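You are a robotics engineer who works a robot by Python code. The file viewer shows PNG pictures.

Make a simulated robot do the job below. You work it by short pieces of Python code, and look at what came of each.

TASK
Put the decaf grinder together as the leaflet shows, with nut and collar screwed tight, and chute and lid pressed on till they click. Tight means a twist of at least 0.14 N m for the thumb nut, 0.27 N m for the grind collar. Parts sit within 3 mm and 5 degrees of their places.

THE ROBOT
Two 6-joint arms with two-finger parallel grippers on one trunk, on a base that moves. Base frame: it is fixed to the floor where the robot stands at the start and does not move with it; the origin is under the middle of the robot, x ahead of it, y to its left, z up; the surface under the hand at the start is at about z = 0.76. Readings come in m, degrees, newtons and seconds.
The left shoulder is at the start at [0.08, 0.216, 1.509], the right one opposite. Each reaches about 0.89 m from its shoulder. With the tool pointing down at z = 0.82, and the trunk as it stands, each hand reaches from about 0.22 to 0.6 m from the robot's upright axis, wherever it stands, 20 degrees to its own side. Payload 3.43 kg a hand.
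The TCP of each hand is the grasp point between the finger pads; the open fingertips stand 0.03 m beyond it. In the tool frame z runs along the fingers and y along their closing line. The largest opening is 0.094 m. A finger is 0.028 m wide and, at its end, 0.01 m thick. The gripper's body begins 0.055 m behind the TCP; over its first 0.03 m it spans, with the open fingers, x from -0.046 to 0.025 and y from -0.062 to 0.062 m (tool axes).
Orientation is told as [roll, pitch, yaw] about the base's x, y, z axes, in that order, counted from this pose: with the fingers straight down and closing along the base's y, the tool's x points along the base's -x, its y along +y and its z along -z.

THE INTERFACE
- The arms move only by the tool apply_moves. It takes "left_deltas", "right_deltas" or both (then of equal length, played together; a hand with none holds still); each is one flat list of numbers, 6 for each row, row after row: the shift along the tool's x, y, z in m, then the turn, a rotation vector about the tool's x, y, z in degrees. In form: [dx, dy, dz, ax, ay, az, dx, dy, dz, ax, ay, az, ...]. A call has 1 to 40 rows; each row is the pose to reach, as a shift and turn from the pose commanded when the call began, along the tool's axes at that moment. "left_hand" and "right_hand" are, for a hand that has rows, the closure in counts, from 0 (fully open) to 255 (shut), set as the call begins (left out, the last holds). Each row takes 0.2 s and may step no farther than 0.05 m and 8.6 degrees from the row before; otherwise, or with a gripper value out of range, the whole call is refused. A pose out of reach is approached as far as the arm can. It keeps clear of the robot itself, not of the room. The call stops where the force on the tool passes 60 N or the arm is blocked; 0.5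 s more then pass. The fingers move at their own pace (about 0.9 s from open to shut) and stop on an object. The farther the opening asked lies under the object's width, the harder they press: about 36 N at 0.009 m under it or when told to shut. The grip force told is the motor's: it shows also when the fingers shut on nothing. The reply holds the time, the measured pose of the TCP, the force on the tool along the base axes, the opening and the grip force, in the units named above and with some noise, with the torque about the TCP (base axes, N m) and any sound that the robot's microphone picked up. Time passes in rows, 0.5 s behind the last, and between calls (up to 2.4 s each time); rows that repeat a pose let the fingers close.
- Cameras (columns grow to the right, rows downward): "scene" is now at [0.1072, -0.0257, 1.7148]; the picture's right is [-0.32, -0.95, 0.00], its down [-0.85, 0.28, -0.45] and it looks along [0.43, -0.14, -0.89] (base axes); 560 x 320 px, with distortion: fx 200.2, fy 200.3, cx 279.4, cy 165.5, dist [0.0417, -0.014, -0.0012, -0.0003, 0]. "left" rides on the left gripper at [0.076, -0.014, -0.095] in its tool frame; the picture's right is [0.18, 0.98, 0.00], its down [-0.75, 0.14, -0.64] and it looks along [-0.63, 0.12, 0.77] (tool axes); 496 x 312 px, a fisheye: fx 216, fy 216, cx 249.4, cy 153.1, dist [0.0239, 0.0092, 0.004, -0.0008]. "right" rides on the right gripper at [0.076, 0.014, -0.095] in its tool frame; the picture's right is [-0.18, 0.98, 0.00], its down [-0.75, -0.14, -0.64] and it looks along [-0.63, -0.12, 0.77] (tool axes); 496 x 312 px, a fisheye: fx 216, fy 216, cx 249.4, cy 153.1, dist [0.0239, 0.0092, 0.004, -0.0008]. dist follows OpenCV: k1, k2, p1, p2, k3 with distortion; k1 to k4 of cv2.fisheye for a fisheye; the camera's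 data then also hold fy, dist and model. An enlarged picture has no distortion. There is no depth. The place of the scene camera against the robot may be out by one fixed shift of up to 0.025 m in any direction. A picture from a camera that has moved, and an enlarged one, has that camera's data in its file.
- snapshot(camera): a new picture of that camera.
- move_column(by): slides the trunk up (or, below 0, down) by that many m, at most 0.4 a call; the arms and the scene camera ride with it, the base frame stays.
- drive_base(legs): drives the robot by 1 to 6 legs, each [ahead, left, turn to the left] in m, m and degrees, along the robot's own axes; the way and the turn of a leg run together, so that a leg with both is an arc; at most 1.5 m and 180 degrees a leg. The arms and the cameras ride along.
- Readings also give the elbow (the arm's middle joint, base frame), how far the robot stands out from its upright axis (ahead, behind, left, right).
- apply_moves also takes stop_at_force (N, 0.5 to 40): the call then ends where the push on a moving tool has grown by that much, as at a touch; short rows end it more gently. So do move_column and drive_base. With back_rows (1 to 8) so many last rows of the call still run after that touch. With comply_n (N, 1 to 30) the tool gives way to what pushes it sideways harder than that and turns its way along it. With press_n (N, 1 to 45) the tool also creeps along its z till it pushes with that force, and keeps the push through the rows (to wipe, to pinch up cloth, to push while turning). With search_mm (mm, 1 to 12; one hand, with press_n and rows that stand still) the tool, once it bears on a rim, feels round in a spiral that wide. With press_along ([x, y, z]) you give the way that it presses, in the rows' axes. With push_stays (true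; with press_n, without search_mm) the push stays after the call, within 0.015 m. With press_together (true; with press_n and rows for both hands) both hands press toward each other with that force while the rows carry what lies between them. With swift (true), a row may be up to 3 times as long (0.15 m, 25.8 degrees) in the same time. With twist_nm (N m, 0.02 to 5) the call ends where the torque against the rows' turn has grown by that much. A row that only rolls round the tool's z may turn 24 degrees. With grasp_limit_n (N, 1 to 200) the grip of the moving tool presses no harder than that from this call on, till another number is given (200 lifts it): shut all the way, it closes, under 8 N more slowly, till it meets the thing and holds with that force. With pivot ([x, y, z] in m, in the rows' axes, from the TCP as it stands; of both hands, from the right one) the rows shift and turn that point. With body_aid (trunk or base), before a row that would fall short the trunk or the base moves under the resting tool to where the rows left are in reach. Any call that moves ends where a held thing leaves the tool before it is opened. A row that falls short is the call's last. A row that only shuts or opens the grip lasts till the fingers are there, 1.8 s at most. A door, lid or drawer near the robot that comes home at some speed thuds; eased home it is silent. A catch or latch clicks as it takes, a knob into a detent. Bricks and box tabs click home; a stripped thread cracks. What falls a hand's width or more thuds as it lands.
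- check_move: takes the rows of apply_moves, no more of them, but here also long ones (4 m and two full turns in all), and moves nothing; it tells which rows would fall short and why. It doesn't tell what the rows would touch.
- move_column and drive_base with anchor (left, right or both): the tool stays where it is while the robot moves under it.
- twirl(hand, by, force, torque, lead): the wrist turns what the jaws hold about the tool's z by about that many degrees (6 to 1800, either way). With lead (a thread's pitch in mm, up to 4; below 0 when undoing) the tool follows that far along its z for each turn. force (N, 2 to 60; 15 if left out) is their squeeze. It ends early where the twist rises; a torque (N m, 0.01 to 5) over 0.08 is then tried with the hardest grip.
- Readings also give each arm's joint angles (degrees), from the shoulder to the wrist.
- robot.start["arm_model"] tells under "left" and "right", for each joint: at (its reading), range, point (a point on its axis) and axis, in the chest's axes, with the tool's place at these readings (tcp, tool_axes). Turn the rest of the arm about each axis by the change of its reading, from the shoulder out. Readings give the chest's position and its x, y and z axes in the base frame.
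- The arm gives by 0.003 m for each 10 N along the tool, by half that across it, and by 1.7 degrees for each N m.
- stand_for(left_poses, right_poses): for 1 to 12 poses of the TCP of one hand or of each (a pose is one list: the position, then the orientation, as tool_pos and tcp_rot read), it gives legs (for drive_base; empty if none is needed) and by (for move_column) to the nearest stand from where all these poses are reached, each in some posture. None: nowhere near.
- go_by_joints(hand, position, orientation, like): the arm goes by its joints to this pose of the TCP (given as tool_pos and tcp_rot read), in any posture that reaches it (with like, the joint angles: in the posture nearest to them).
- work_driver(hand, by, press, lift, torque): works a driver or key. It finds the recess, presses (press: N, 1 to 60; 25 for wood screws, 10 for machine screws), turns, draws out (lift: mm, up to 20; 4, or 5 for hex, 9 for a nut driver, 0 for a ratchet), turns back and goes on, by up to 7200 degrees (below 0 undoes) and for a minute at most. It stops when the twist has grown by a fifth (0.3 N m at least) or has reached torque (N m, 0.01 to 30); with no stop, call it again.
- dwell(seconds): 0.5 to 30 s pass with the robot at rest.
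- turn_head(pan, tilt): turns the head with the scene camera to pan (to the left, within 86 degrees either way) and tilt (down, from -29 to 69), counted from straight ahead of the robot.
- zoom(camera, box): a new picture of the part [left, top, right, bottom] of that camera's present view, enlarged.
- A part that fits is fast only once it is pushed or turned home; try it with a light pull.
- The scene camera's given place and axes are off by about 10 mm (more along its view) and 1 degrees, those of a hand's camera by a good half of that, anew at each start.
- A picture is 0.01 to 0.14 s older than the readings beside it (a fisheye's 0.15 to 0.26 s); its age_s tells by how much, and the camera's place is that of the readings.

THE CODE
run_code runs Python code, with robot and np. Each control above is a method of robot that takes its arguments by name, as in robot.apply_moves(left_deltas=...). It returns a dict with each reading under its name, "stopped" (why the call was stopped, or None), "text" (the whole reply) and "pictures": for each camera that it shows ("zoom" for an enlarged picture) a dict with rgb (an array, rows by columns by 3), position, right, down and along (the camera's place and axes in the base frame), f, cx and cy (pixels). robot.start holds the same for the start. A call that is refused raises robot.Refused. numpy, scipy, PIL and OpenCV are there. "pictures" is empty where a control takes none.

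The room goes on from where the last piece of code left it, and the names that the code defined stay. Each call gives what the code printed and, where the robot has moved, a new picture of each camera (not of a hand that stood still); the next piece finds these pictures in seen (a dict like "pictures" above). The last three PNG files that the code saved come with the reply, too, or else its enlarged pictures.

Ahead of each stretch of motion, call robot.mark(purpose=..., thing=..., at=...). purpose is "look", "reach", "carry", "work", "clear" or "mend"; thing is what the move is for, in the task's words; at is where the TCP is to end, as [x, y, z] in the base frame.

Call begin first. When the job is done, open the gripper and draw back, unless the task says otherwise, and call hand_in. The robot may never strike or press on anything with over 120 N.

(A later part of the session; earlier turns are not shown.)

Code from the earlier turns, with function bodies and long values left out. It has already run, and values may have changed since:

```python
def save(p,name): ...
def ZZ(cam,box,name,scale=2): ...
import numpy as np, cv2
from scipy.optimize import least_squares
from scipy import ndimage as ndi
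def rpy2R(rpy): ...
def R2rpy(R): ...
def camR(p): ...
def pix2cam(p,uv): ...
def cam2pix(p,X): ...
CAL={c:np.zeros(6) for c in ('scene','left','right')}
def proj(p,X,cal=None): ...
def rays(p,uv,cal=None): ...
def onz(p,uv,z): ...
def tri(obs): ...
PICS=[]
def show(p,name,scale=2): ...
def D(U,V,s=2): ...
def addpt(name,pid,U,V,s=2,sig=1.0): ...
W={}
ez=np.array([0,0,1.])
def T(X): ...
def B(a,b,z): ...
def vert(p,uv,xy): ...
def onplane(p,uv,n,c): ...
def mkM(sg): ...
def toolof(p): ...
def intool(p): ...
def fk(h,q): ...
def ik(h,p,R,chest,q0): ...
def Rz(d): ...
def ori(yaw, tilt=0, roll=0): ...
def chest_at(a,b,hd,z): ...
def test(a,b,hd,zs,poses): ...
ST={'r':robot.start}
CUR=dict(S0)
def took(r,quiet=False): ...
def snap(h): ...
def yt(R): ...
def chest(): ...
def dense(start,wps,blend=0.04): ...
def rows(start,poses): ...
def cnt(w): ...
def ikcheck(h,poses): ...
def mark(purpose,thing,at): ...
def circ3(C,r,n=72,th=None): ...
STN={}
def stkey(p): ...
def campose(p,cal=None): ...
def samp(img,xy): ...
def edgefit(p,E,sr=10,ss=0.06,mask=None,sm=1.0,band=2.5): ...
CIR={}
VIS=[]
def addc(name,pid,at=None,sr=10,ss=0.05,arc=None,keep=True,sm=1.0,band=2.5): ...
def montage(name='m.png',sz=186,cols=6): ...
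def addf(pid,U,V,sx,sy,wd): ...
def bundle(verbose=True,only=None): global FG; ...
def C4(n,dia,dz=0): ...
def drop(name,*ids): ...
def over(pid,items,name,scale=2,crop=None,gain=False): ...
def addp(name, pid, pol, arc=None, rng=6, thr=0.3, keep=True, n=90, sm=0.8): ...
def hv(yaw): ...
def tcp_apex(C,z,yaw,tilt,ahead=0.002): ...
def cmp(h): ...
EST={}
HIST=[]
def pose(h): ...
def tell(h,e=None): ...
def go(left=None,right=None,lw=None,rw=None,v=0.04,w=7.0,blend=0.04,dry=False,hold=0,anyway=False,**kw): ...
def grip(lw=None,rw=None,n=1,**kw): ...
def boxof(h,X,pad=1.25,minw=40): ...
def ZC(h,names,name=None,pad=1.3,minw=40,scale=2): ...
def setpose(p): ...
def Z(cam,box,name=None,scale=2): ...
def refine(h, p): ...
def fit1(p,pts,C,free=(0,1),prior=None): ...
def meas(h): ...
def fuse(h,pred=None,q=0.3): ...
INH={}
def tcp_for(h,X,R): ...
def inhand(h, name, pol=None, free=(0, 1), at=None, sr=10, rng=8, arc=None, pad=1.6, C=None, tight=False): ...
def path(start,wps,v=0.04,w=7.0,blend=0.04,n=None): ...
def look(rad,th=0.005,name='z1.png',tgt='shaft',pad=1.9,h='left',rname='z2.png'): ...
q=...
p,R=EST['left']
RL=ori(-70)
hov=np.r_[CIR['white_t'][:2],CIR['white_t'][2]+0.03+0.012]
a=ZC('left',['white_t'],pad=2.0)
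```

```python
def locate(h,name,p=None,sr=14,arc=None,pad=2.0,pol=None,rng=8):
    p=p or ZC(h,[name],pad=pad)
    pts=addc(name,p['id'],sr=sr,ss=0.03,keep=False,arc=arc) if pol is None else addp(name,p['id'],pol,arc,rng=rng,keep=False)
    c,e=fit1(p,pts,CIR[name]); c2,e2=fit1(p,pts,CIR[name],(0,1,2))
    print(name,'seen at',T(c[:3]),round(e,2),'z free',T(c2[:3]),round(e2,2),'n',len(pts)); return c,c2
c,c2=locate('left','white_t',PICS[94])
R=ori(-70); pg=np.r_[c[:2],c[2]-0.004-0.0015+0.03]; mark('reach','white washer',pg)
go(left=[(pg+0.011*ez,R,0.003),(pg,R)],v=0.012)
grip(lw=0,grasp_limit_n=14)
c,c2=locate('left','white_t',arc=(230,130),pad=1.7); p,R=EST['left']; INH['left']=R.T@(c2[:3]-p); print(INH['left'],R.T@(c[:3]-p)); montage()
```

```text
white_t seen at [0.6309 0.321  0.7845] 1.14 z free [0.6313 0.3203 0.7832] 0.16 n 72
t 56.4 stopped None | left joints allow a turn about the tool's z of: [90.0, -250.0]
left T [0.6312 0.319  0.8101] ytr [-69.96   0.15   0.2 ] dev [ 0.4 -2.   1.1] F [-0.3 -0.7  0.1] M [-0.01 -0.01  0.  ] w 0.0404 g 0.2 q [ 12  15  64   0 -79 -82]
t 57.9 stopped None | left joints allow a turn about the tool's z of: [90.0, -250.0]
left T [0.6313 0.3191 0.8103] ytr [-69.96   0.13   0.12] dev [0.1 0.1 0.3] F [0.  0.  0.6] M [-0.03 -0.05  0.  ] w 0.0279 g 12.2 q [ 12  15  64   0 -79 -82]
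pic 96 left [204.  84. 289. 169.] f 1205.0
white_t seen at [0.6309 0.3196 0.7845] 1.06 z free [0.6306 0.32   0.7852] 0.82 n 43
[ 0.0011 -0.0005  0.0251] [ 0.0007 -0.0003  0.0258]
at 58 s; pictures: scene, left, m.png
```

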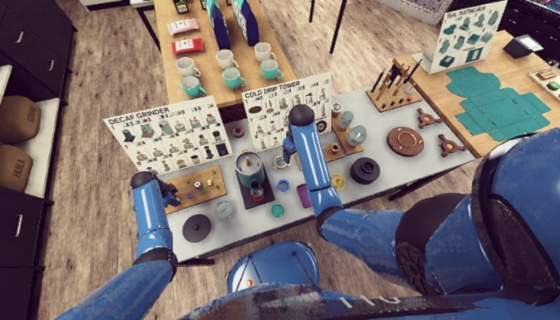

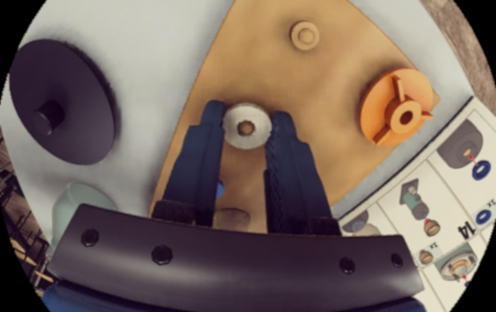

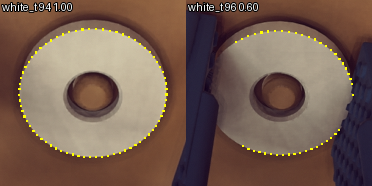

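```python
def fit5(p,sets,C,n0=(0,0,1)):
    # sets: list of (pts, radius, dz below the top); returns centre of top and normal
    L=[(rays(p,pts),r,dz) for pts,r,dz in sets]
    def f(x):
        n=np.array([x[3],x[4],1.]); n/=np.linalg.norm(n); out=[]
        for (o,d),r,dz in L:
            c=x[:3]-dz*n; t=((c-o)@n)/(d@n); v=o+d*t[:,None]-c; rr=np.linalg.norm(v,axis=1); dr=(d*v/rr[:,None]).sum(1); dn=d@n
            out.append((rr-r)*np.abs(dn)/np.hypot(dr,dn)/np.abs(t)*p['f'])
        return np.concatenate(out)
    s=least_squares(f,np.r_[C[:3],0,0],loss='soft_l1',x_scale=[.001]*3+[.02]*2); x=s.x
    print('centre',T(x[:3]),'lean deg (a,b)',np.degrees(T(np.r_[x[3:5],0])[:2]).round(1),'rms',np.sqrt(np.mean(s.fun**2)).round(2)); return x[:3],np.array([x[3],x[4],1])/np.linalg.norm([x[3],x[4],1])
CIR['tmp']=c2.copy(); pts=addp('tmp',96,-1,(215,140),rng=5,keep=False); X,n=fit5(PICS[96],[(pts,CIR['white_t'][3],0)],c2); print(R.T@(X-p))
over(96,[circ3(c2,c2[3])],'z1.png'); VIS.clear()
```

```text
centre [0.6306 0.3199 0.7851] lean deg (a,b) [-1.1 -0.7] rms 0.28
[ 0.001  -0.0004  0.0253]
at 58 s; pictures: z1.png
```

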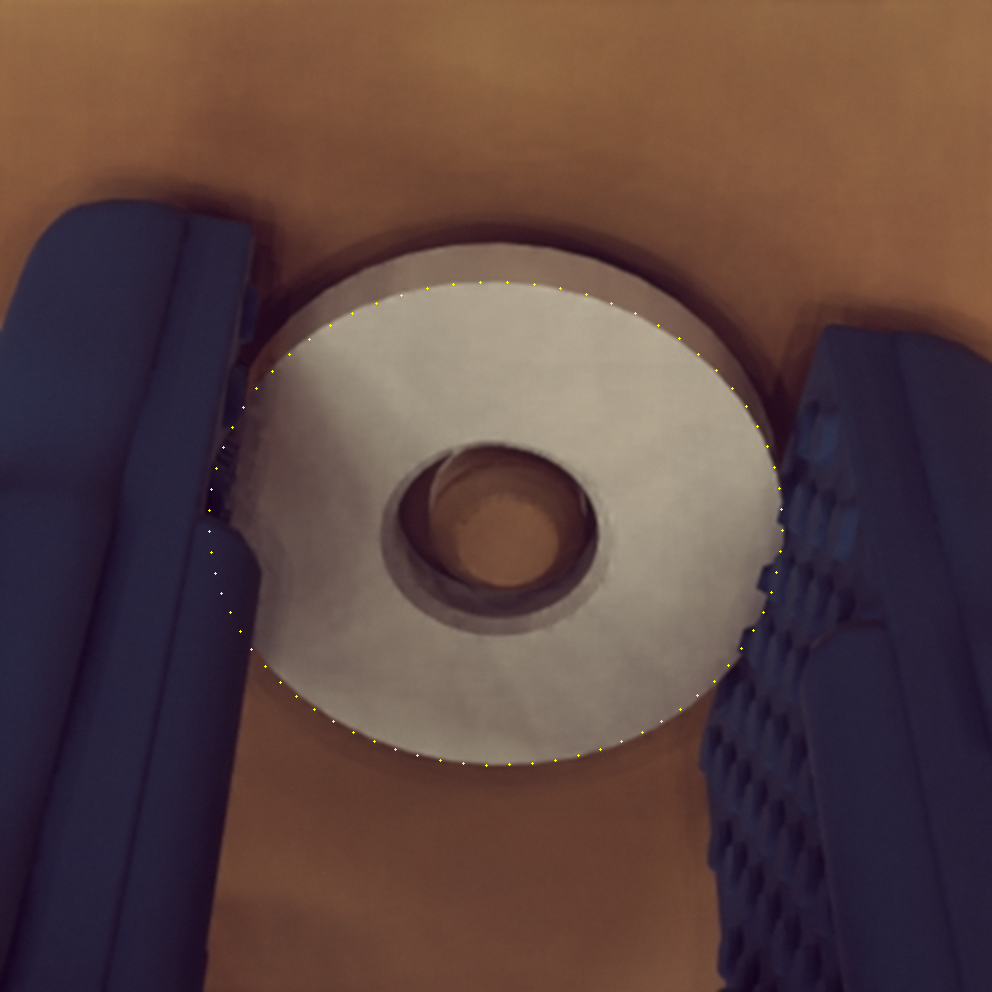

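```python
INH['left']=R.T@(X-p)
def shiftfit(p,sets,pts=(),prior=0.003):
    # world shift of the camera that best explains known circles / points
    L=[(rays(p,uv),np.array(C)) for uv,C in sets]; P=[(uv,X) for uv,X in pts]
    def f(x):
        out=[x/prior]
        for (o,d),c in L:
            o=o+x; t=(c[2]-o[2])/d[:,2]; v=o[:2]+d[:,:2]*t[:,None]-c[:2]; rr=np.hypot(*v.T); dr=(d[:,:2]*v/rr[:,None]).sum(1)
            out.append((rr-c[3])*np.abs(d[:,2])/np.hypot(dr,d[:,2])/np.abs(t)*p['f'])
        for uv,X in P: out.append(2*(proj(p,X-x)[0]-uv))
        return np.concatenate(out)
    s=least_squares(f,np.zeros(3),loss='soft_l1',x_scale=0.001); return s.x,np.sqrt(np.mean(s.fun[3:]**2))
def locG(h,arc_i=(335,205),arc_o=(15,165),name='z1.png',extra=(),apply=True):
    a=ZC(h,['rim_o'],pad=1.12); STN.pop(stkey(a),None); d=np.zeros(3); sv={n:CIR[n].copy() for n in('rim_i','rim_o')}
    for rng in (14,4):
        for n in sv: CIR[n]=sv[n]-np.r_[d,0]
        VIS.clear(); s=[(addp('rim_i',a['id'],1,arc_i,rng=rng,keep=False),sv['rim_i'])]
        if arc_o and rng<10: s.append((addp('rim_o',a['id'],-1,arc_o,rng=rng,keep=False),sv['rim_o']))
        d,e=shiftfit(a,s)
    for n in sv: CIR[n]=sv[n]
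    VIS.clear(); print('hand is off by',(T(d)*1000).round(2),'rms',round(e,2),[len(x[0]) for x in s])
    if apply: EST[h]=(EST[h][0]+d,EST[h][1]); setpose(a)
    p,R=EST[h]; cc=p+R@INH[h]; print('part',T(cc),'axis',T(W['shaft']))
    if name: over(a['id'],[circ3(CIR['rim_i'],CIR['rim_i'][3]),circ3(CIR['rim_o'],CIR['rim_o'][3]),np.array([W[n]-[0,0,z] for n in ('shaft','postL','postR','postB') for z in (0,0.012,0.024)]),cc[None]]+list(extra),name)
    return a
RL=ori(-70); pre=tcp_for('left',W['shaft']+[0,0,0.004+0.007],RL)
mark('carry','white washer',pre)
go(left=[(p+0.07*ez,R,0.04),(B(0.665,0.10,1.022),RL,0.05),(pre,RL)])
a=locG('left')
p,R=EST['left']; cc=p+R@INH['left']; b=ZC('right',list(circ3(cc,0.015,8))+[W['shaft']-[0,0,0.015]],pad=1.5,minw=50)
over(b['id'],[circ3(cc,0.0151),circ3(W['shaft'],0.0027,24),circ3(cc-[0,0,0.004],0.0151)],'z2.png',gain=True);
```

```text
t 61.3 stopped None | left joints allow a turn about the tool's z of: [130.0, -210.0]
left T [ 0.6371 -0.0306  1.0226] ytr [-70.05   0.08   0.17] dev [ 2.9  1.4 -2.2] F [-0.7  0.3  0.3] M [ 0.04 -0.01  0.06] w 0.0279 g 12.3 q [ -31   27   86    0 -112  -39]
pic 97 left [170.  11. 317. 158.] f 602.5
hand is off by [-1.77 -0.89  0.45] rms 0.11 [41, 33]
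part [ 0.6346 -0.0307  0.9978] axis [ 0.6334 -0.0312  0.9886]
pic 98 right [402. 177. 452. 227.] f 952.8
at 61 s; pictures: scene, left, z1.png, z2.png
```

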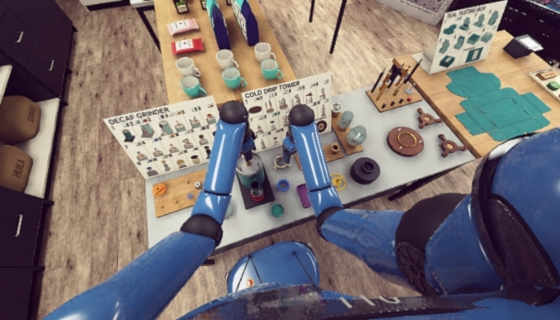

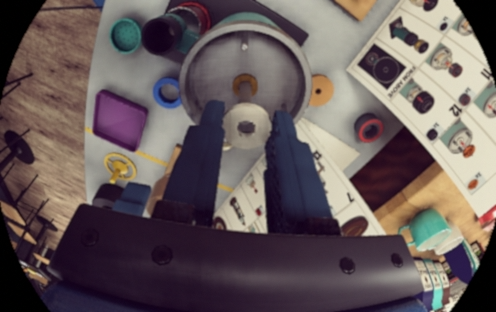

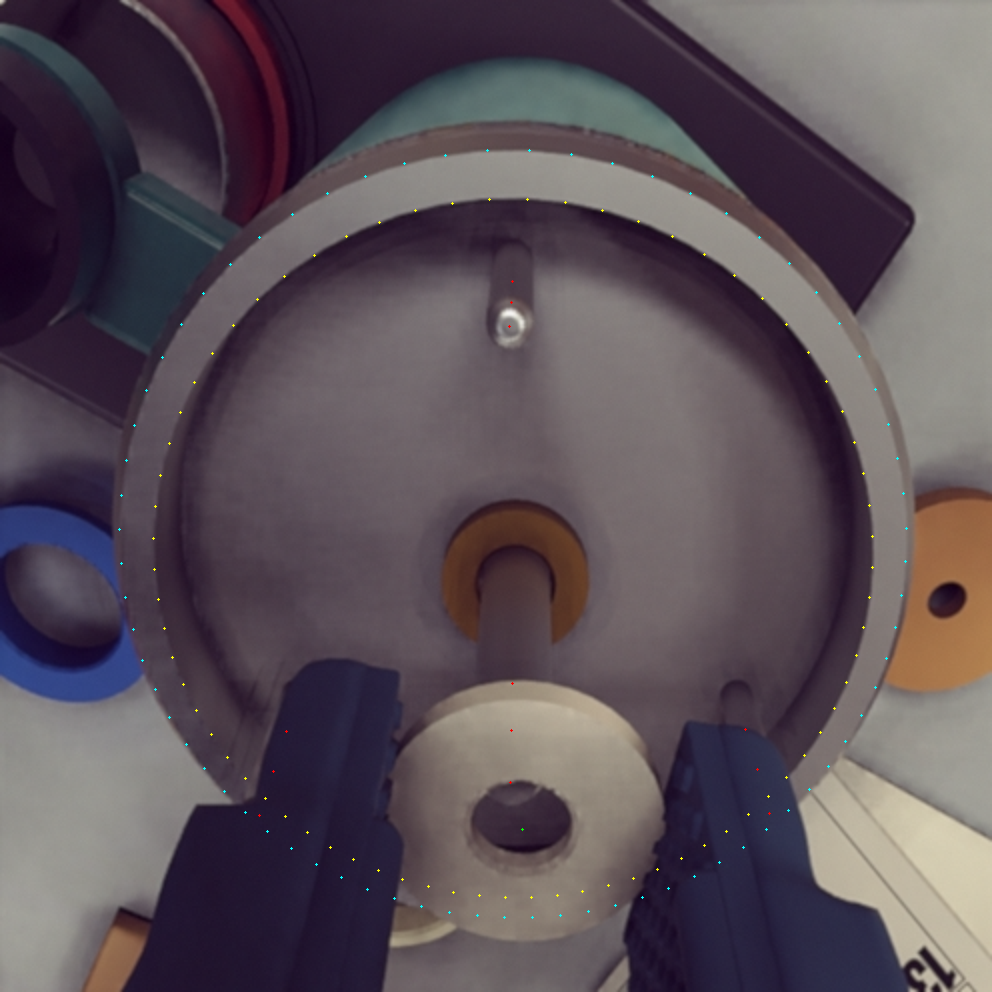

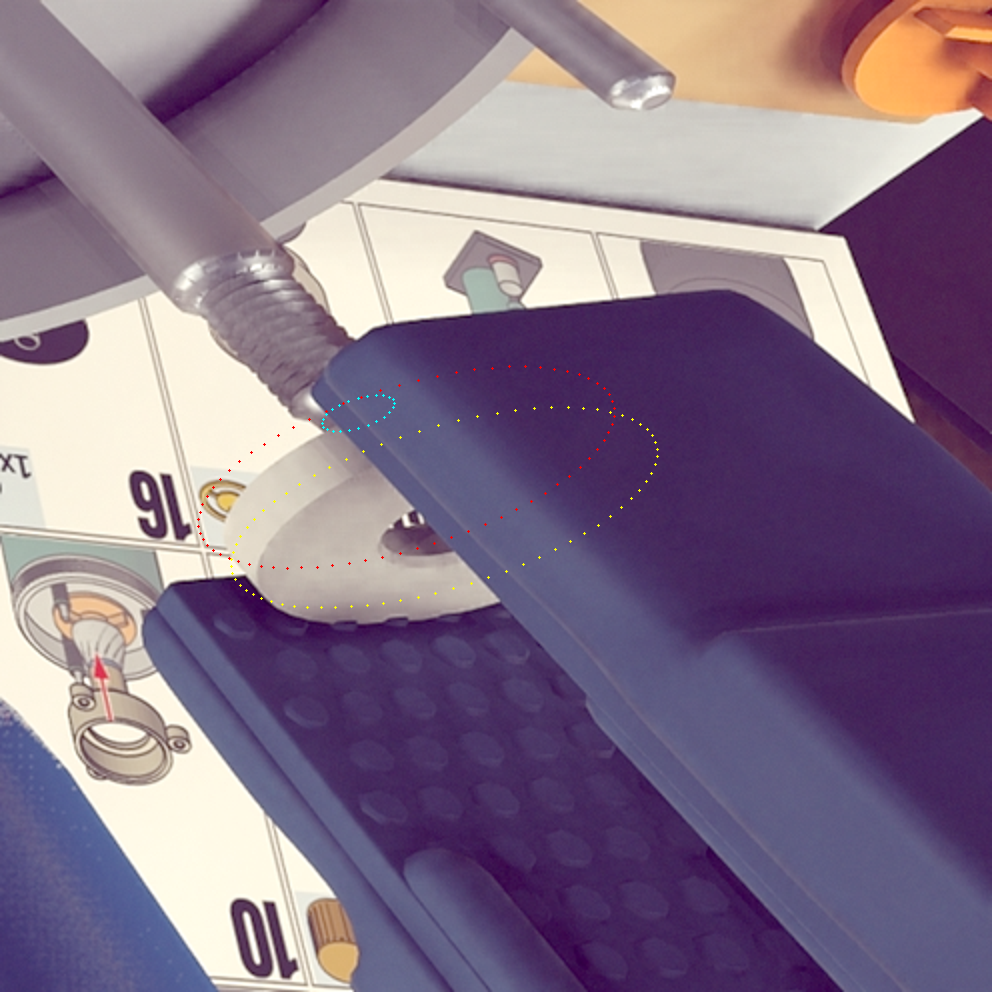

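```python
p,R=EST['left']; EST['left']=(p+R@np.array([0.0003,0,-0.0006]),R); INH['left']=INH['left']+[0.0005,-0.0001,-0.0008]
CIR['rim_i'][3]=0.050; CIR['rim_o'][3]*=1.004
R=ori(-70); pk=tcp_for('left',np.r_[W['shaft'][:2],0.9317+0.004+0.004],R); mark('carry','white washer',pk)
go(left=[(np.r_[pk[:2],1.018],R,0.002),(pk,R)],v=0.008,stop_at_force=6)
p,R=EST['left']; print('washer top',T(p+R@INH['left']))
a=Z('left',[190,70,305,185],'z1.png')
```

```text
t 64.4 stopped None | left joints allow a turn about the tool's z of: [130.0, -210.0]
left T [ 0.6365 -0.0324  0.9638] ytr [-69.62  -0.28  -0.15] dev [ 2.1  0.1 -0.4] F [ 2.9 -0.6  1.1] M [-0.03 -0.06  0.02] w 0.027 g 14.7 q [ -31   25   78    0 -103  -39]
washer top [ 0.6354 -0.0311  0.9394]
at 64 s; pictures: scene, left, z1.png
```

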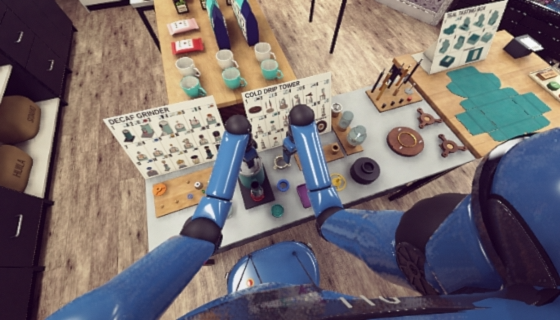

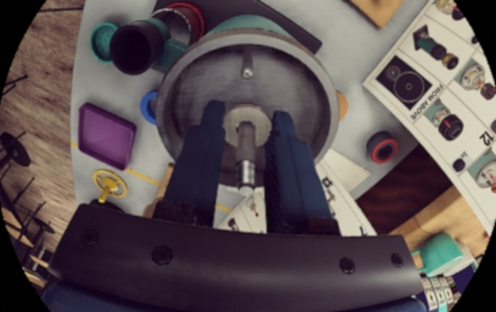

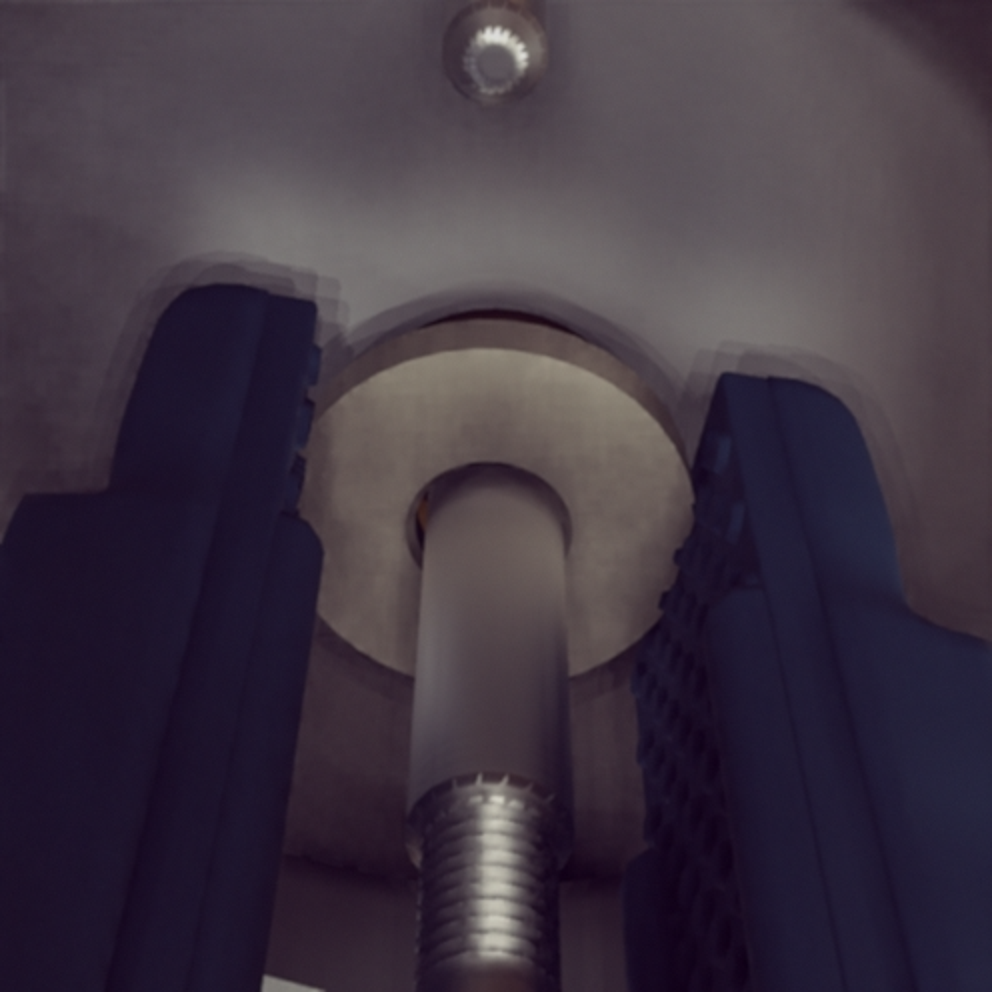

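```python
p,R=EST['left']; mark('clear','white washer',p)
grip(lw=0.034)
p,R=EST['left']; RL=ori(-70); hov=np.r_[W['s2'][:2],W['s2'][2]+0.03+0.008]
mark('reach','spring',hov)
go(left=[(p+0.055*ez,R,0.02),(B(0.637,0.10,1.005),RL,0.05),(hov+0.08*ez,RL,0.04),(hov,RL)],lw=0.030)
def cylpts(X,r,L,n=(0,0,1),m=36): return np.concatenate([circ3(X,r,m),circ3(np.array(X)-L*np.array(n),r,m)])
a=ZC('left',list(cylpts(W['s2'],0.0055,0.027,m=8)),pad=2.0); over(a['id'],[cylpts(W['s2'],0.0055,0.027)],'z1.png'); print(T(W['s2']))
c=Z('right',[365,125,440,200],'z2.png')
```

```text
t 65.6 stopped None | left joints allow a turn about the tool's z of: [130.0, -210.0]
left T [ 0.6354 -0.0317  0.9654] ytr [-69.49  -0.25  -0.24] dev [-1.1  0.7  1.6] F [ 1.2 -0.6  1.1] M [-0.03 -0.01  0.03] w 0.0344 g 0.0 q [ -31   25   78    0 -103  -39]
t 68.3 stopped None | left joints allow a turn about the tool's z of: [110.0, -230.0]
left T [0.6361 0.1345 0.8353] ytr [-70.05   0.    -0.11] dev [-0.4  0.4 -1.1] F [-0.2  0.4  0.3] M [ 0.   -0.01  0.  ] w 0.0301 g 0.1 q [-12  15  69   0 -84 -58]
pic 100 left [215.  81. 279. 144.] f 1602.2
[0.6365 0.134  0.7984]
at 68 s; pictures: scene, left, z1.png, z2.png
```

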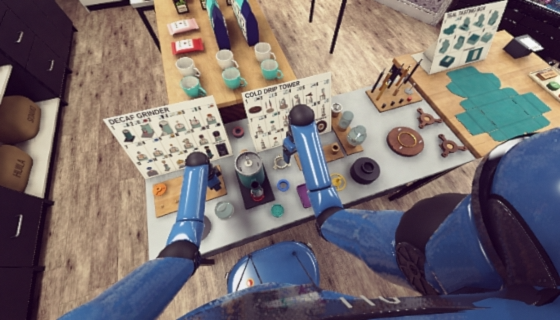

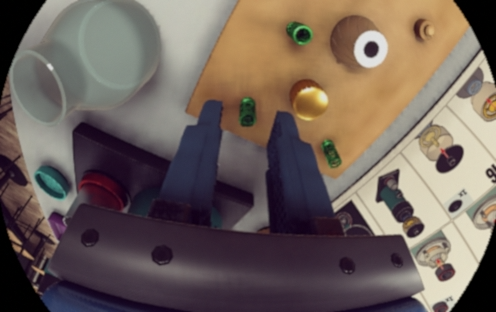

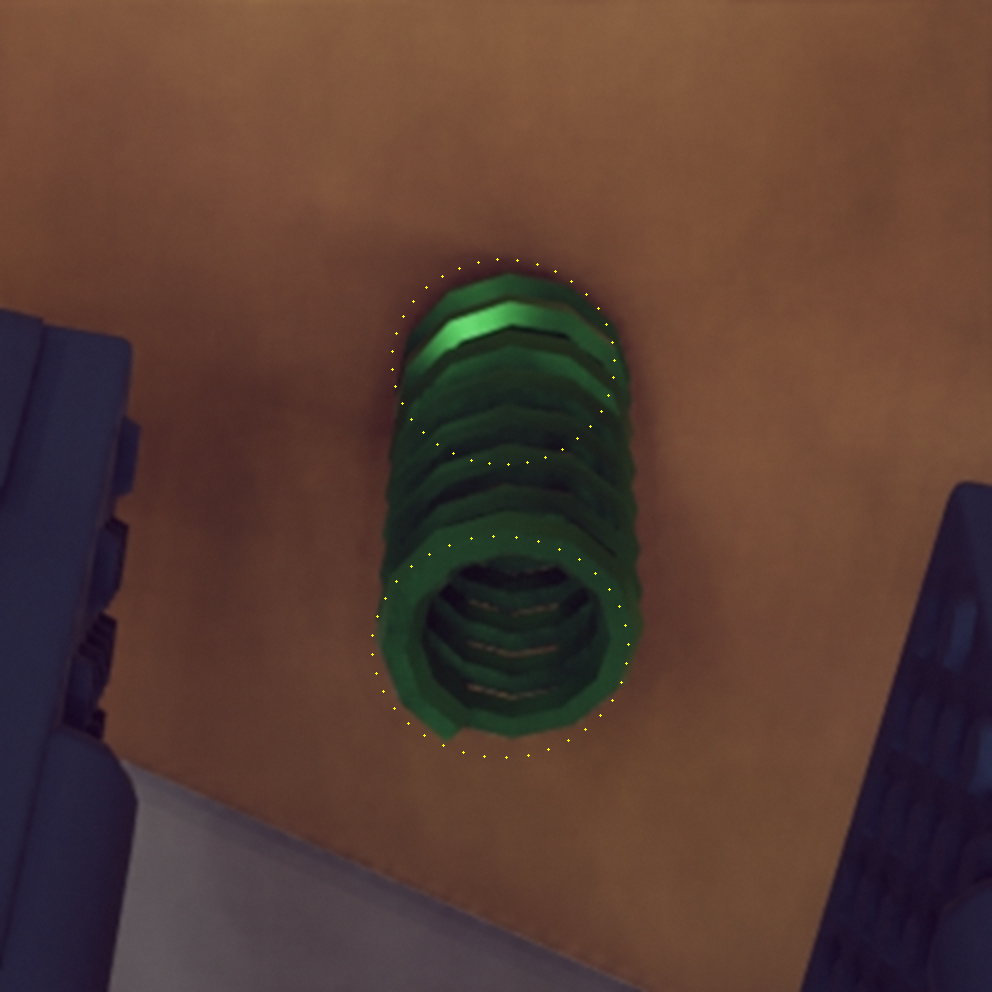

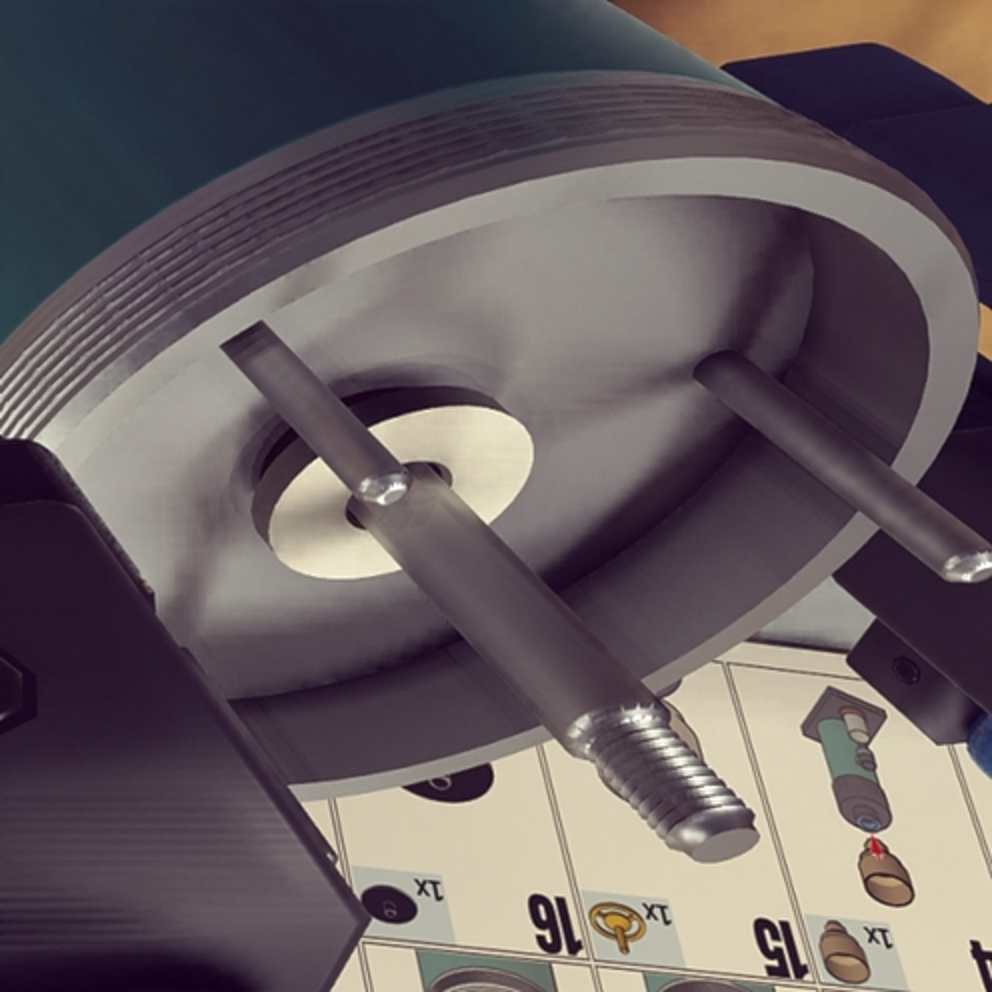

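```python
def gmask(p):
    r=ndi.gaussian_filter(p['rgb'].astype(float),(1,1,0)); m=(r[...,1]>r[...,0]*1.05)&(r[...,1]>r[...,2]*1.02)&(r[...,1]>14)
    return ndi.binary_opening(ndi.binary_closing(m,iterations=3),iterations=2)
def sfit(p,X,L,free='xyL',dirs=None,n0=(0,0)):
    # X: top centre of the spring
    m=gmask(p); lab,nl=ndi.label(m); c=proj(p,np.array(X)-[0,0,L/2])[0]; yy,xx=np.nonzero(m); d=np.hypot(xx-c[0],yy-c[1])
    rad=np.linalg.norm(proj(p,cylpts(X,0.0055,L))-c,axis=1).max(); keep=np.unique(lab[yy,xx][d<rad*0.9]); sel=np.isin(lab[yy,xx],keep); Pm=np.c_[xx,yy][sel]
    th=np.radians(np.arange(0,360,10) if dirs is None else np.array(dirs)); U=np.c_[np.cos(th),-np.sin(th)]; ho=(Pm@U.T).max(0)+0.5
    bot=np.array(X)-[0,0,L]; x0=dict(x=bot[0],y=bot[1],z=bot[2],L=L,u=n0[0],v=n0[1])
    def mk(x):
        q=dict(x0); q.update(zip(free,x)); n=np.array([q['u'],q['v'],1]); b=np.array([q['x'],q['y'],q['z']]); return b,n,q['L']
    def f(x):
        b,n,l=mk(x); Q=cylpts(b+n*(l-0.0009),0.0046,l-0.0018,n); uv=proj(p,Q); rw=0.0009*np.linalg.norm(proj(p,Q+0.001*camR(p)[:,0])-uv,axis=1)/0.001
        return (uv@U.T+rw[:,None]).max(0)-ho
    s=least_squares(f,[x0[k] for k in free],loss='soft_l1',x_scale=[0.001 if k in 'xyzL' else 0.03 for k in free]); b,n,l=mk(s.x)
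    print('spring foot',T(b),'L %.4f'%l,'lean',np.degrees(T(np.r_[n[:2],0])[:2]).round(1),'rms',np.sqrt(np.mean(s.fun**2)).round(2)); return b,n,l
b_,n_,SL=sfit(PICS[100],np.r_[W['s2'][:2],0.7727+0.025],0.025)
sfit(PICS[100],b_+[0,0,SL],SL,'xyuv')
R=ori(-70); pg=np.r_[b_[:2],0.7727+0.0135+0.03]; mark('reach','spring',pg)
go(left=[(pg+0.012*ez,R,0.003),(pg,R)],v=0.012,lw=0.022)
a=ZC('left',list(cylpts(b_+[0,0,SL],0.0055,SL,m=8)),pad=2.0); b2,_,_=sfit(a,b_+[0,0,SL],SL,'xy'); p,R=EST['left']; print('in tool',R.T@(b2-p)); show(a,'z1.png');
```

```text
spring foot [0.6366 0.1344 0.7727] L 0.0257 lean [0. 0.] rms 2.22
spring foot [0.6368 0.1345 0.7727] L 0.0257 lean [-0.6 -0.5] rms 1.83
t 69.4 stopped None | left joints allow a turn about the tool's z of: [110.0, -230.0]
left T [0.6376 0.1343 0.8158] ytr [-70.     0.2    0.26] dev [ 1.  -0.1 -0.4] F [-0.2 -0.6 -0.5] M [-0.    0.02  0.01] w 0.0222 g 0.0 q [-12  16  64   0 -80 -58]
pic 102 left [208.  89. 282. 163.] f 1394.5
spring foot [0.6378 0.1347 0.7727] L 0.0257 lean [0. 0.] rms 2.06
in tool [0.0004 0.0001 0.0431]
at 69 s; pictures: scene, left, z1.png
```

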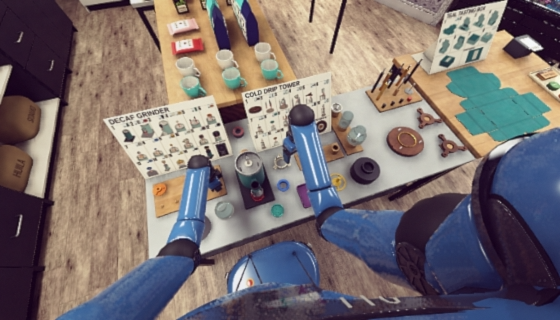

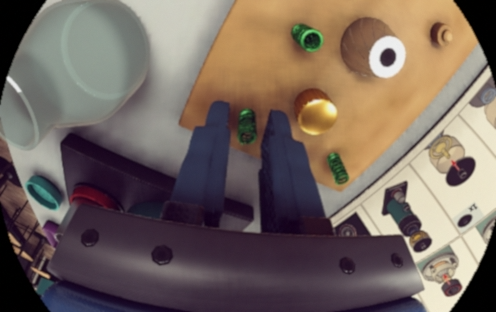

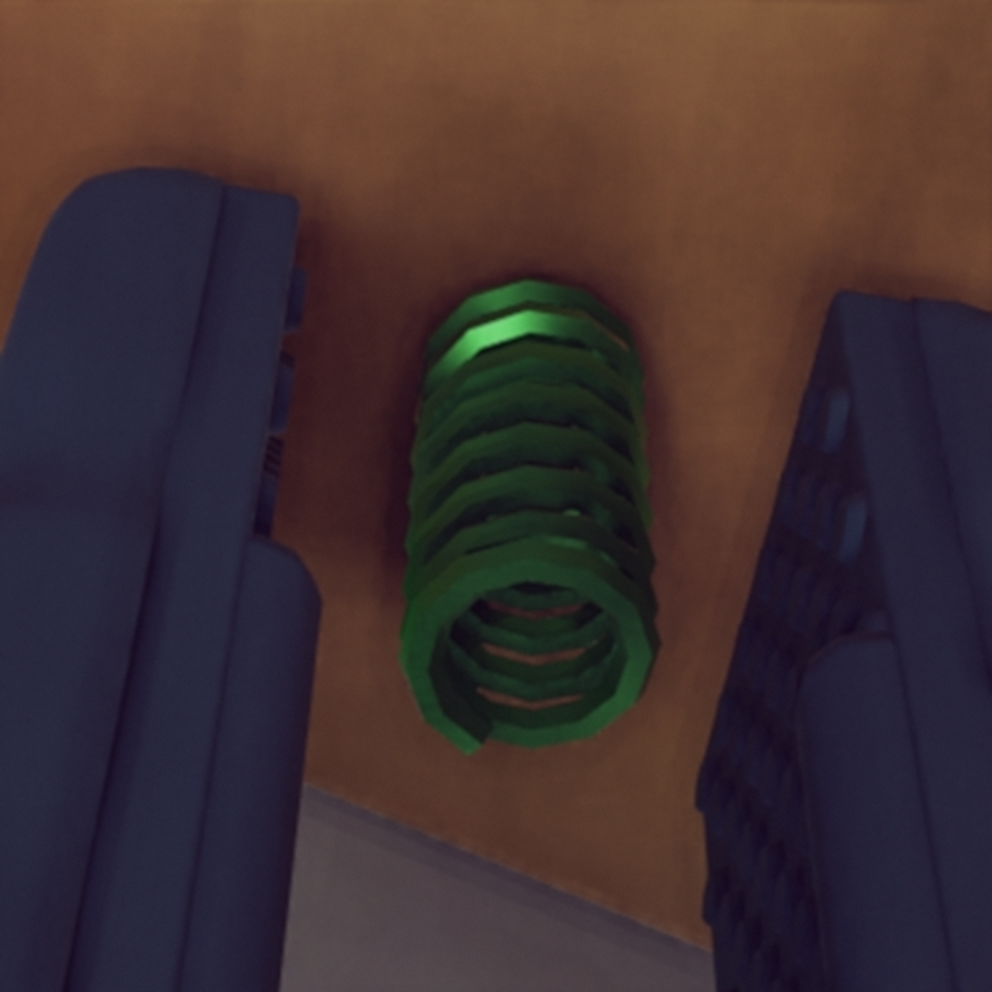

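```python
INH['left']=np.array([(R.T@(b2-p))[0],-0.0002,0.0431])
grip(lw=0,grasp_limit_n=10)
a=Z('left',[208,89,282,163]); p,R=EST['left']; ft=p+R@INH['left']; over(a['id'],[cylpts(ft+[0,0,SL],0.0055,SL)],'z3.png')
def carry_spring(post,via):
    p,R=EST['left']; RL=ori(-70); pre=tcp_for('left',W[post]+[0,0,0.007],RL); mark('carry','spring',pre)
    go(left=[(p+0.07*ez,R,0.04)]+[(v,RL,0.04) for v in via]+[(pre,RL)])
def look_spring(post,**kw):
    a=locG('left',name=None,**kw); p,R=EST['left']; ft=p+R@INH['left']; X=W[post]; print('post',T(X))
    ax=np.array([X-[0,0,z] for z in np.arange(0,0.036,0.003)]); items=[cylpts(ft+[0,0,SL],0.0055,SL),ax,circ3(X-[0,0,0.003],0.0025,18)]
    d=EST['left'][0]-toolof(CUR['left'])[0]
    a=ZC('left',list(cylpts(ft+[0,0,SL],0.0055,SL,m=8))+[X-[0,0,0.03]],pad=1.4); over(a['id'],items,'z1.png',gain=True)
    b=ZC('right',[ft+[0,0,0.015],X-[0,0,0.012]],pad=1.8,minw=44); over(b['id'],items,'z2.png',gain=True); return a,b
carry_spring('postR',[B(0.60,0.06,1.012),B(0.595,-0.04,1.016)])
a,b=look_spring('postR',arc_i=(330,120),arc_o=(10,120))
```

```text
t 70.8 stopped None | left joints allow a turn about the tool's z of: [110.0, -230.0]
left T [0.6383 0.133  0.8152] ytr [-70.07   0.16   0.42] dev [ 0.7 -1.3 -0.6] F [-0.8  0.5 -0.2] M [-0.01 -0.01 -0.02] w 0.0102 g 18.4 q [-12  16  64   0 -80 -58]
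left rows 12 ik worst 2.7 qmin [ -36.   13.    0.   68.   -0. -115.  -58.] qmax [-12.  26.   0. 100.   0. -83. -34.]
left hand would fall short: row 7 (row 7: joint 5 at its end (1 is at the shoulder); short by 0.008 m and 0.0 degrees; another posture of the arm reaches the last pose; with body_aid the robot looks for a place from which the rows are in reach)
Traceback (most recent call last):
  File "code76", line 14, in <module>
    carry_spring('postR',[B(0.60,0.06,1.012),B(0.595,-0.04,1.016)])
    ~~~~~~~~~~~~^^^^^^^^^^^^^^^^^^^^^^^^^^^^^^^^^^^^^^^^^^^^^^^^^^^
  File "code76", line 7, in carry_spring
    go(left=[(p+0.07*ez,R,0.04)]+[(v,RL,0.04) for v in via]+[(pre,RL)])
    ~~^^^^^^^^^^^^^^^^^^^^^^^^^^^^^^^^^^^^^^^^^^^^^^^^^^^^^^^^^^^^^^^^^
RuntimeError: not moved
at 71 s; pictures: scene, left, z3.png
```

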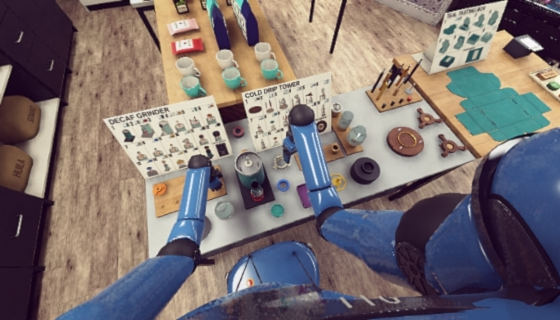

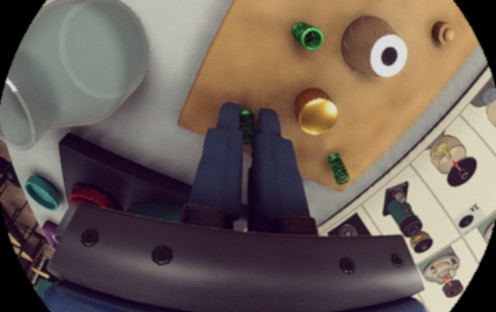

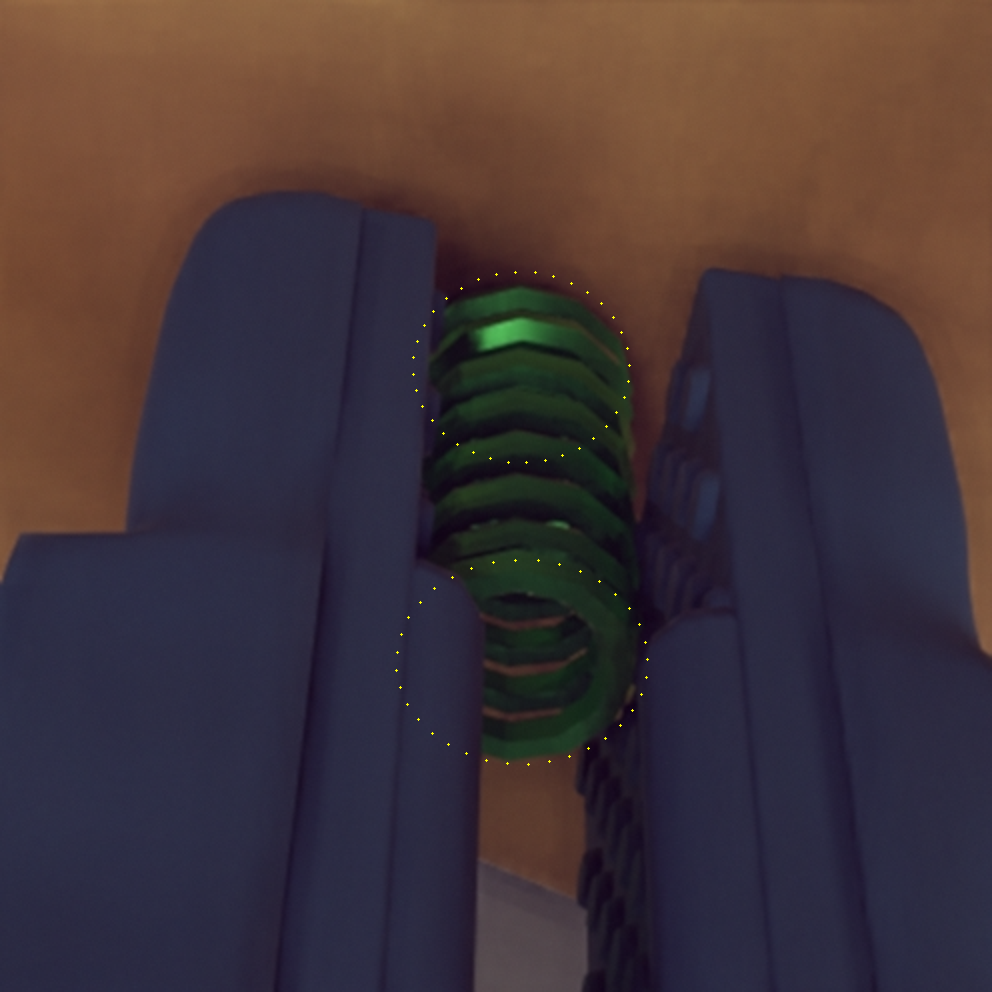

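```python
INH['left'][0]=-0.0002
carry_spring('postR',[B(0.595,0.075,0.995),B(0.592,-0.02,1.011)])
a,b=look_spring('postR',arc_i=(330,120),arc_o=(10,120))
```

```text
t 73.4 stopped None | left joints allow a turn about the tool's z of: [130.0, -200.0]
left T [ 0.6119 -0.0652  1.015 ] ytr [-70.08  -0.02  -0.04] dev [-1.6  1.6  1.8] F [ 0.1 -0.8 -0.8] M [ 0.03  0.01 -0.02] w 0.0101 g 17.5 q [ -36   26   85    0 -111  -34]
pic 104 left [216.   0. 370. 146.] f 531.5
hand is off by [-2.95  0.93 -0.4 ] rms 0.18 [37, 27]
part [ 0.6088 -0.0645  0.9715] axis [ 0.6334 -0.0312  0.9886]
post [ 0.6133 -0.067   0.9631]
pic 105 left [210.  86. 275. 152.] f 1555.9
pic 106 right [384. 145. 428. 189.] f 1403.6
at 73 s; pictures: scene, left, z1.png, z2.png
```

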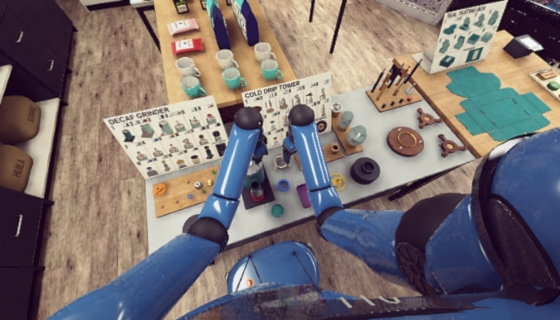

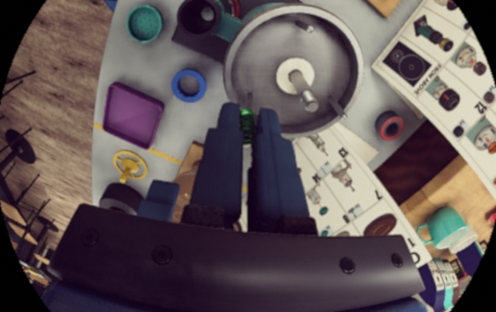

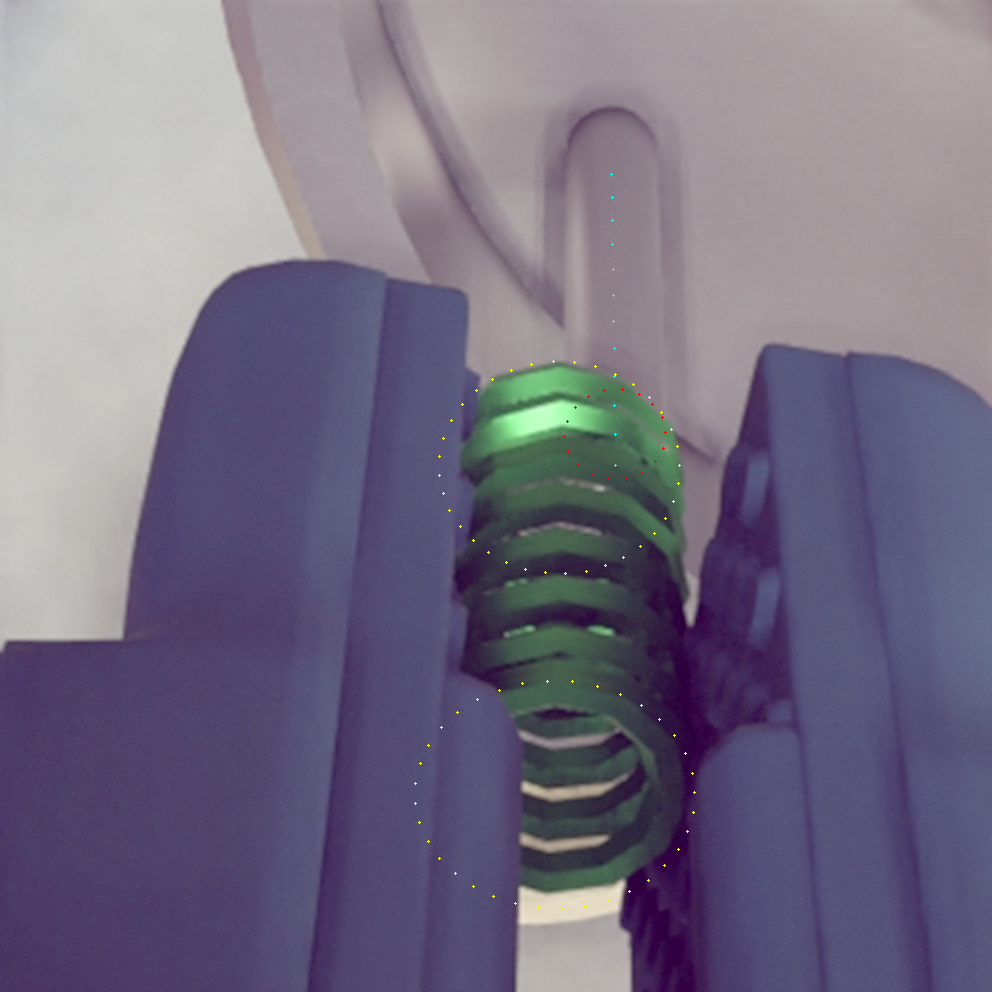

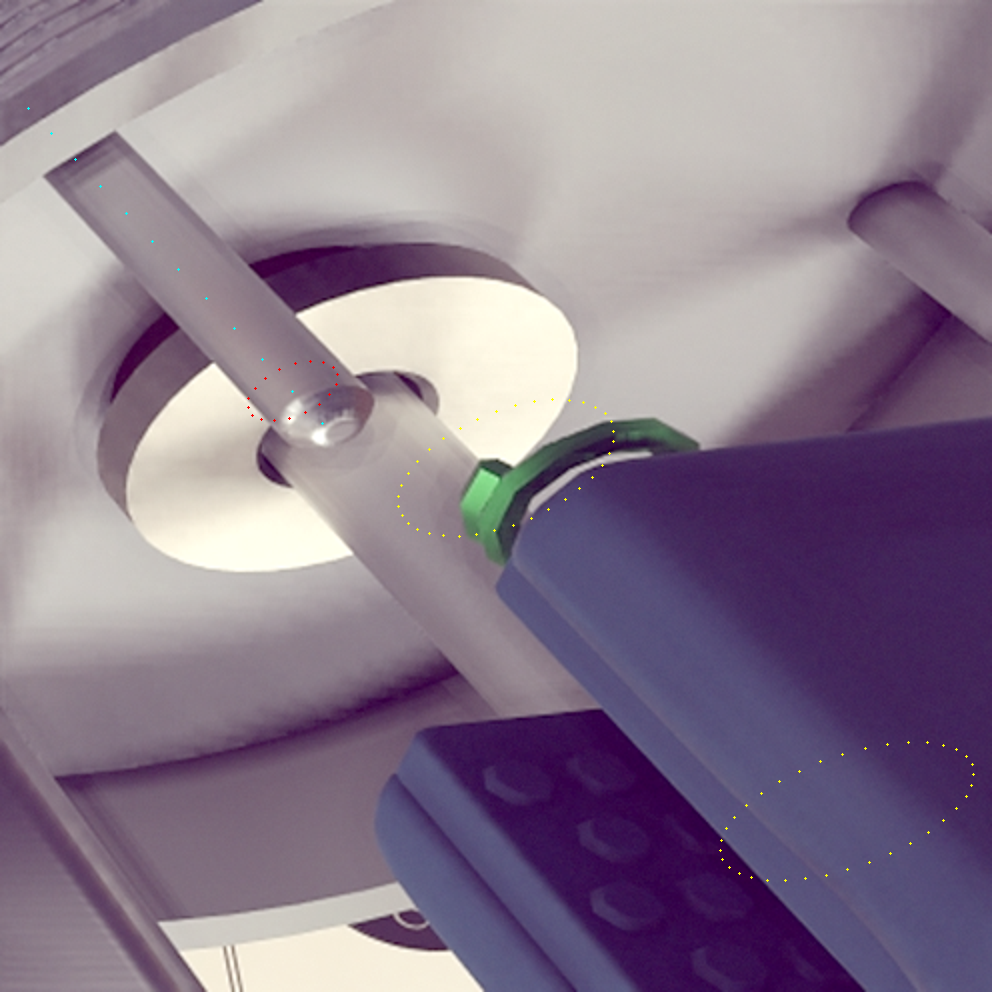

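```python
def support(p,foot,dirs,reach=0.012):
    m=gmask(p); yy,xx=np.nonzero(m); uv=proj(p,cylpts(foot+[0,0,SL],0.0055,SL)); c=uv.mean(0); rad=np.linalg.norm(uv-c,axis=1).max()
    Pm=np.c_[xx,yy]; Pm=Pm[np.linalg.norm(Pm-c,axis=1)<rad*1.45]; th=np.radians(np.array(dirs)); U=np.c_[np.cos(th),-np.sin(th)]; return U,(Pm@U.T).max(0)+0.5
def stereo_spring(a,b,foot,offb=(0,0),offa=(0,0),da=list(range(20,125,10))+[260,270,280],db=range(80,205,10),rt=True):
    S=[(a,*support(a,foot,da),np.array(offa)),(b,*support(b,foot,db),np.array(offb))]
    def f(x):
        out=[x/0.003]
        for p,U,ho,off in S:
            Q=cylpts(foot+x+[0,0,SL-0.0009],0.0046,SL-0.0018); uv=proj(p,Q); rw=0.0009*np.linalg.norm(proj(p,Q+0.001*camR(p)[:,0])-uv,axis=1)/0.001
            out.append((((uv+off)@U.T+rw[:,None]).max(0)-ho)/2)
        return np.concatenate(out)
    s=least_squares(f,np.zeros(3),loss='soft_l1',x_scale=0.001); print('spring shift',(T(s.x)*1000).round(2),'foot',T(foot+s.x),'rms',np.sqrt(np.mean(s.fun**2)).round(2)); return s.x
p,R=EST['left']; ft=p+R@INH['left']
offb=np.array(D(331,431))-proj(b,W['postR'])[0]; print(offb)
d=stereo_spring(a,b,ft,offb); print(R.T@d)
```

```text
[4.0736 3.5944]
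spring shift [-0.69  0.9   1.13] foot [ 0.6081 -0.0636  0.9726] rms 1.06
[ 0.0011 -0.0003 -0.0011]
at 73 s; pictures: none, as the robot has not moved
```

```python
INH['left']=INH['left']+R.T@d
R=ori(-70); pk=tcp_for('left',W['postR']+[0,0,0.003],R); mark('carry','spring',pk)
go(left=[(pk,R)],v=0.008)
a,b=look_spring('postR',arc_i=(330,120),arc_o=(10,120))
p,R=EST['left']; ft=p+R@INH['left']; d=stereo_spring(a,b,ft,offb)
```

```text
t 74.3 stopped None | left joints allow a turn about the tool's z of: [130.0, -200.0]
left T [ 0.6183 -0.0689  1.007 ] ytr [-70.09   0.05  -0.1 ] dev [ 4.1 -1.3 -1. ] F [-0.   0.5  1.1] M [ 0.01 -0.02 -0.02] w 0.0101 g 17.7 q [ -36   27   82    0 -109  -34]
pic 107 left [208.   0. 373. 145.] f 494.7
hand is off by [-1.64 -1.41  1.47] rms 0.19 [36, 27]
part [ 0.6158 -0.0698  0.9665] axis [ 0.6334 -0.0312  0.9886]
post [ 0.6133 -0.067   0.9631]
pic 108 left [203.  81. 281. 159.] f 1309.6
pic 109 right [378. 145. 422. 189.] f 1463.3
spring shift [ 0.32 -0.22 -0.48] foot [ 0.6161 -0.07    0.9661] rms 0.83
at 74 s; pictures: scene, left, z1.png, z2.png
```

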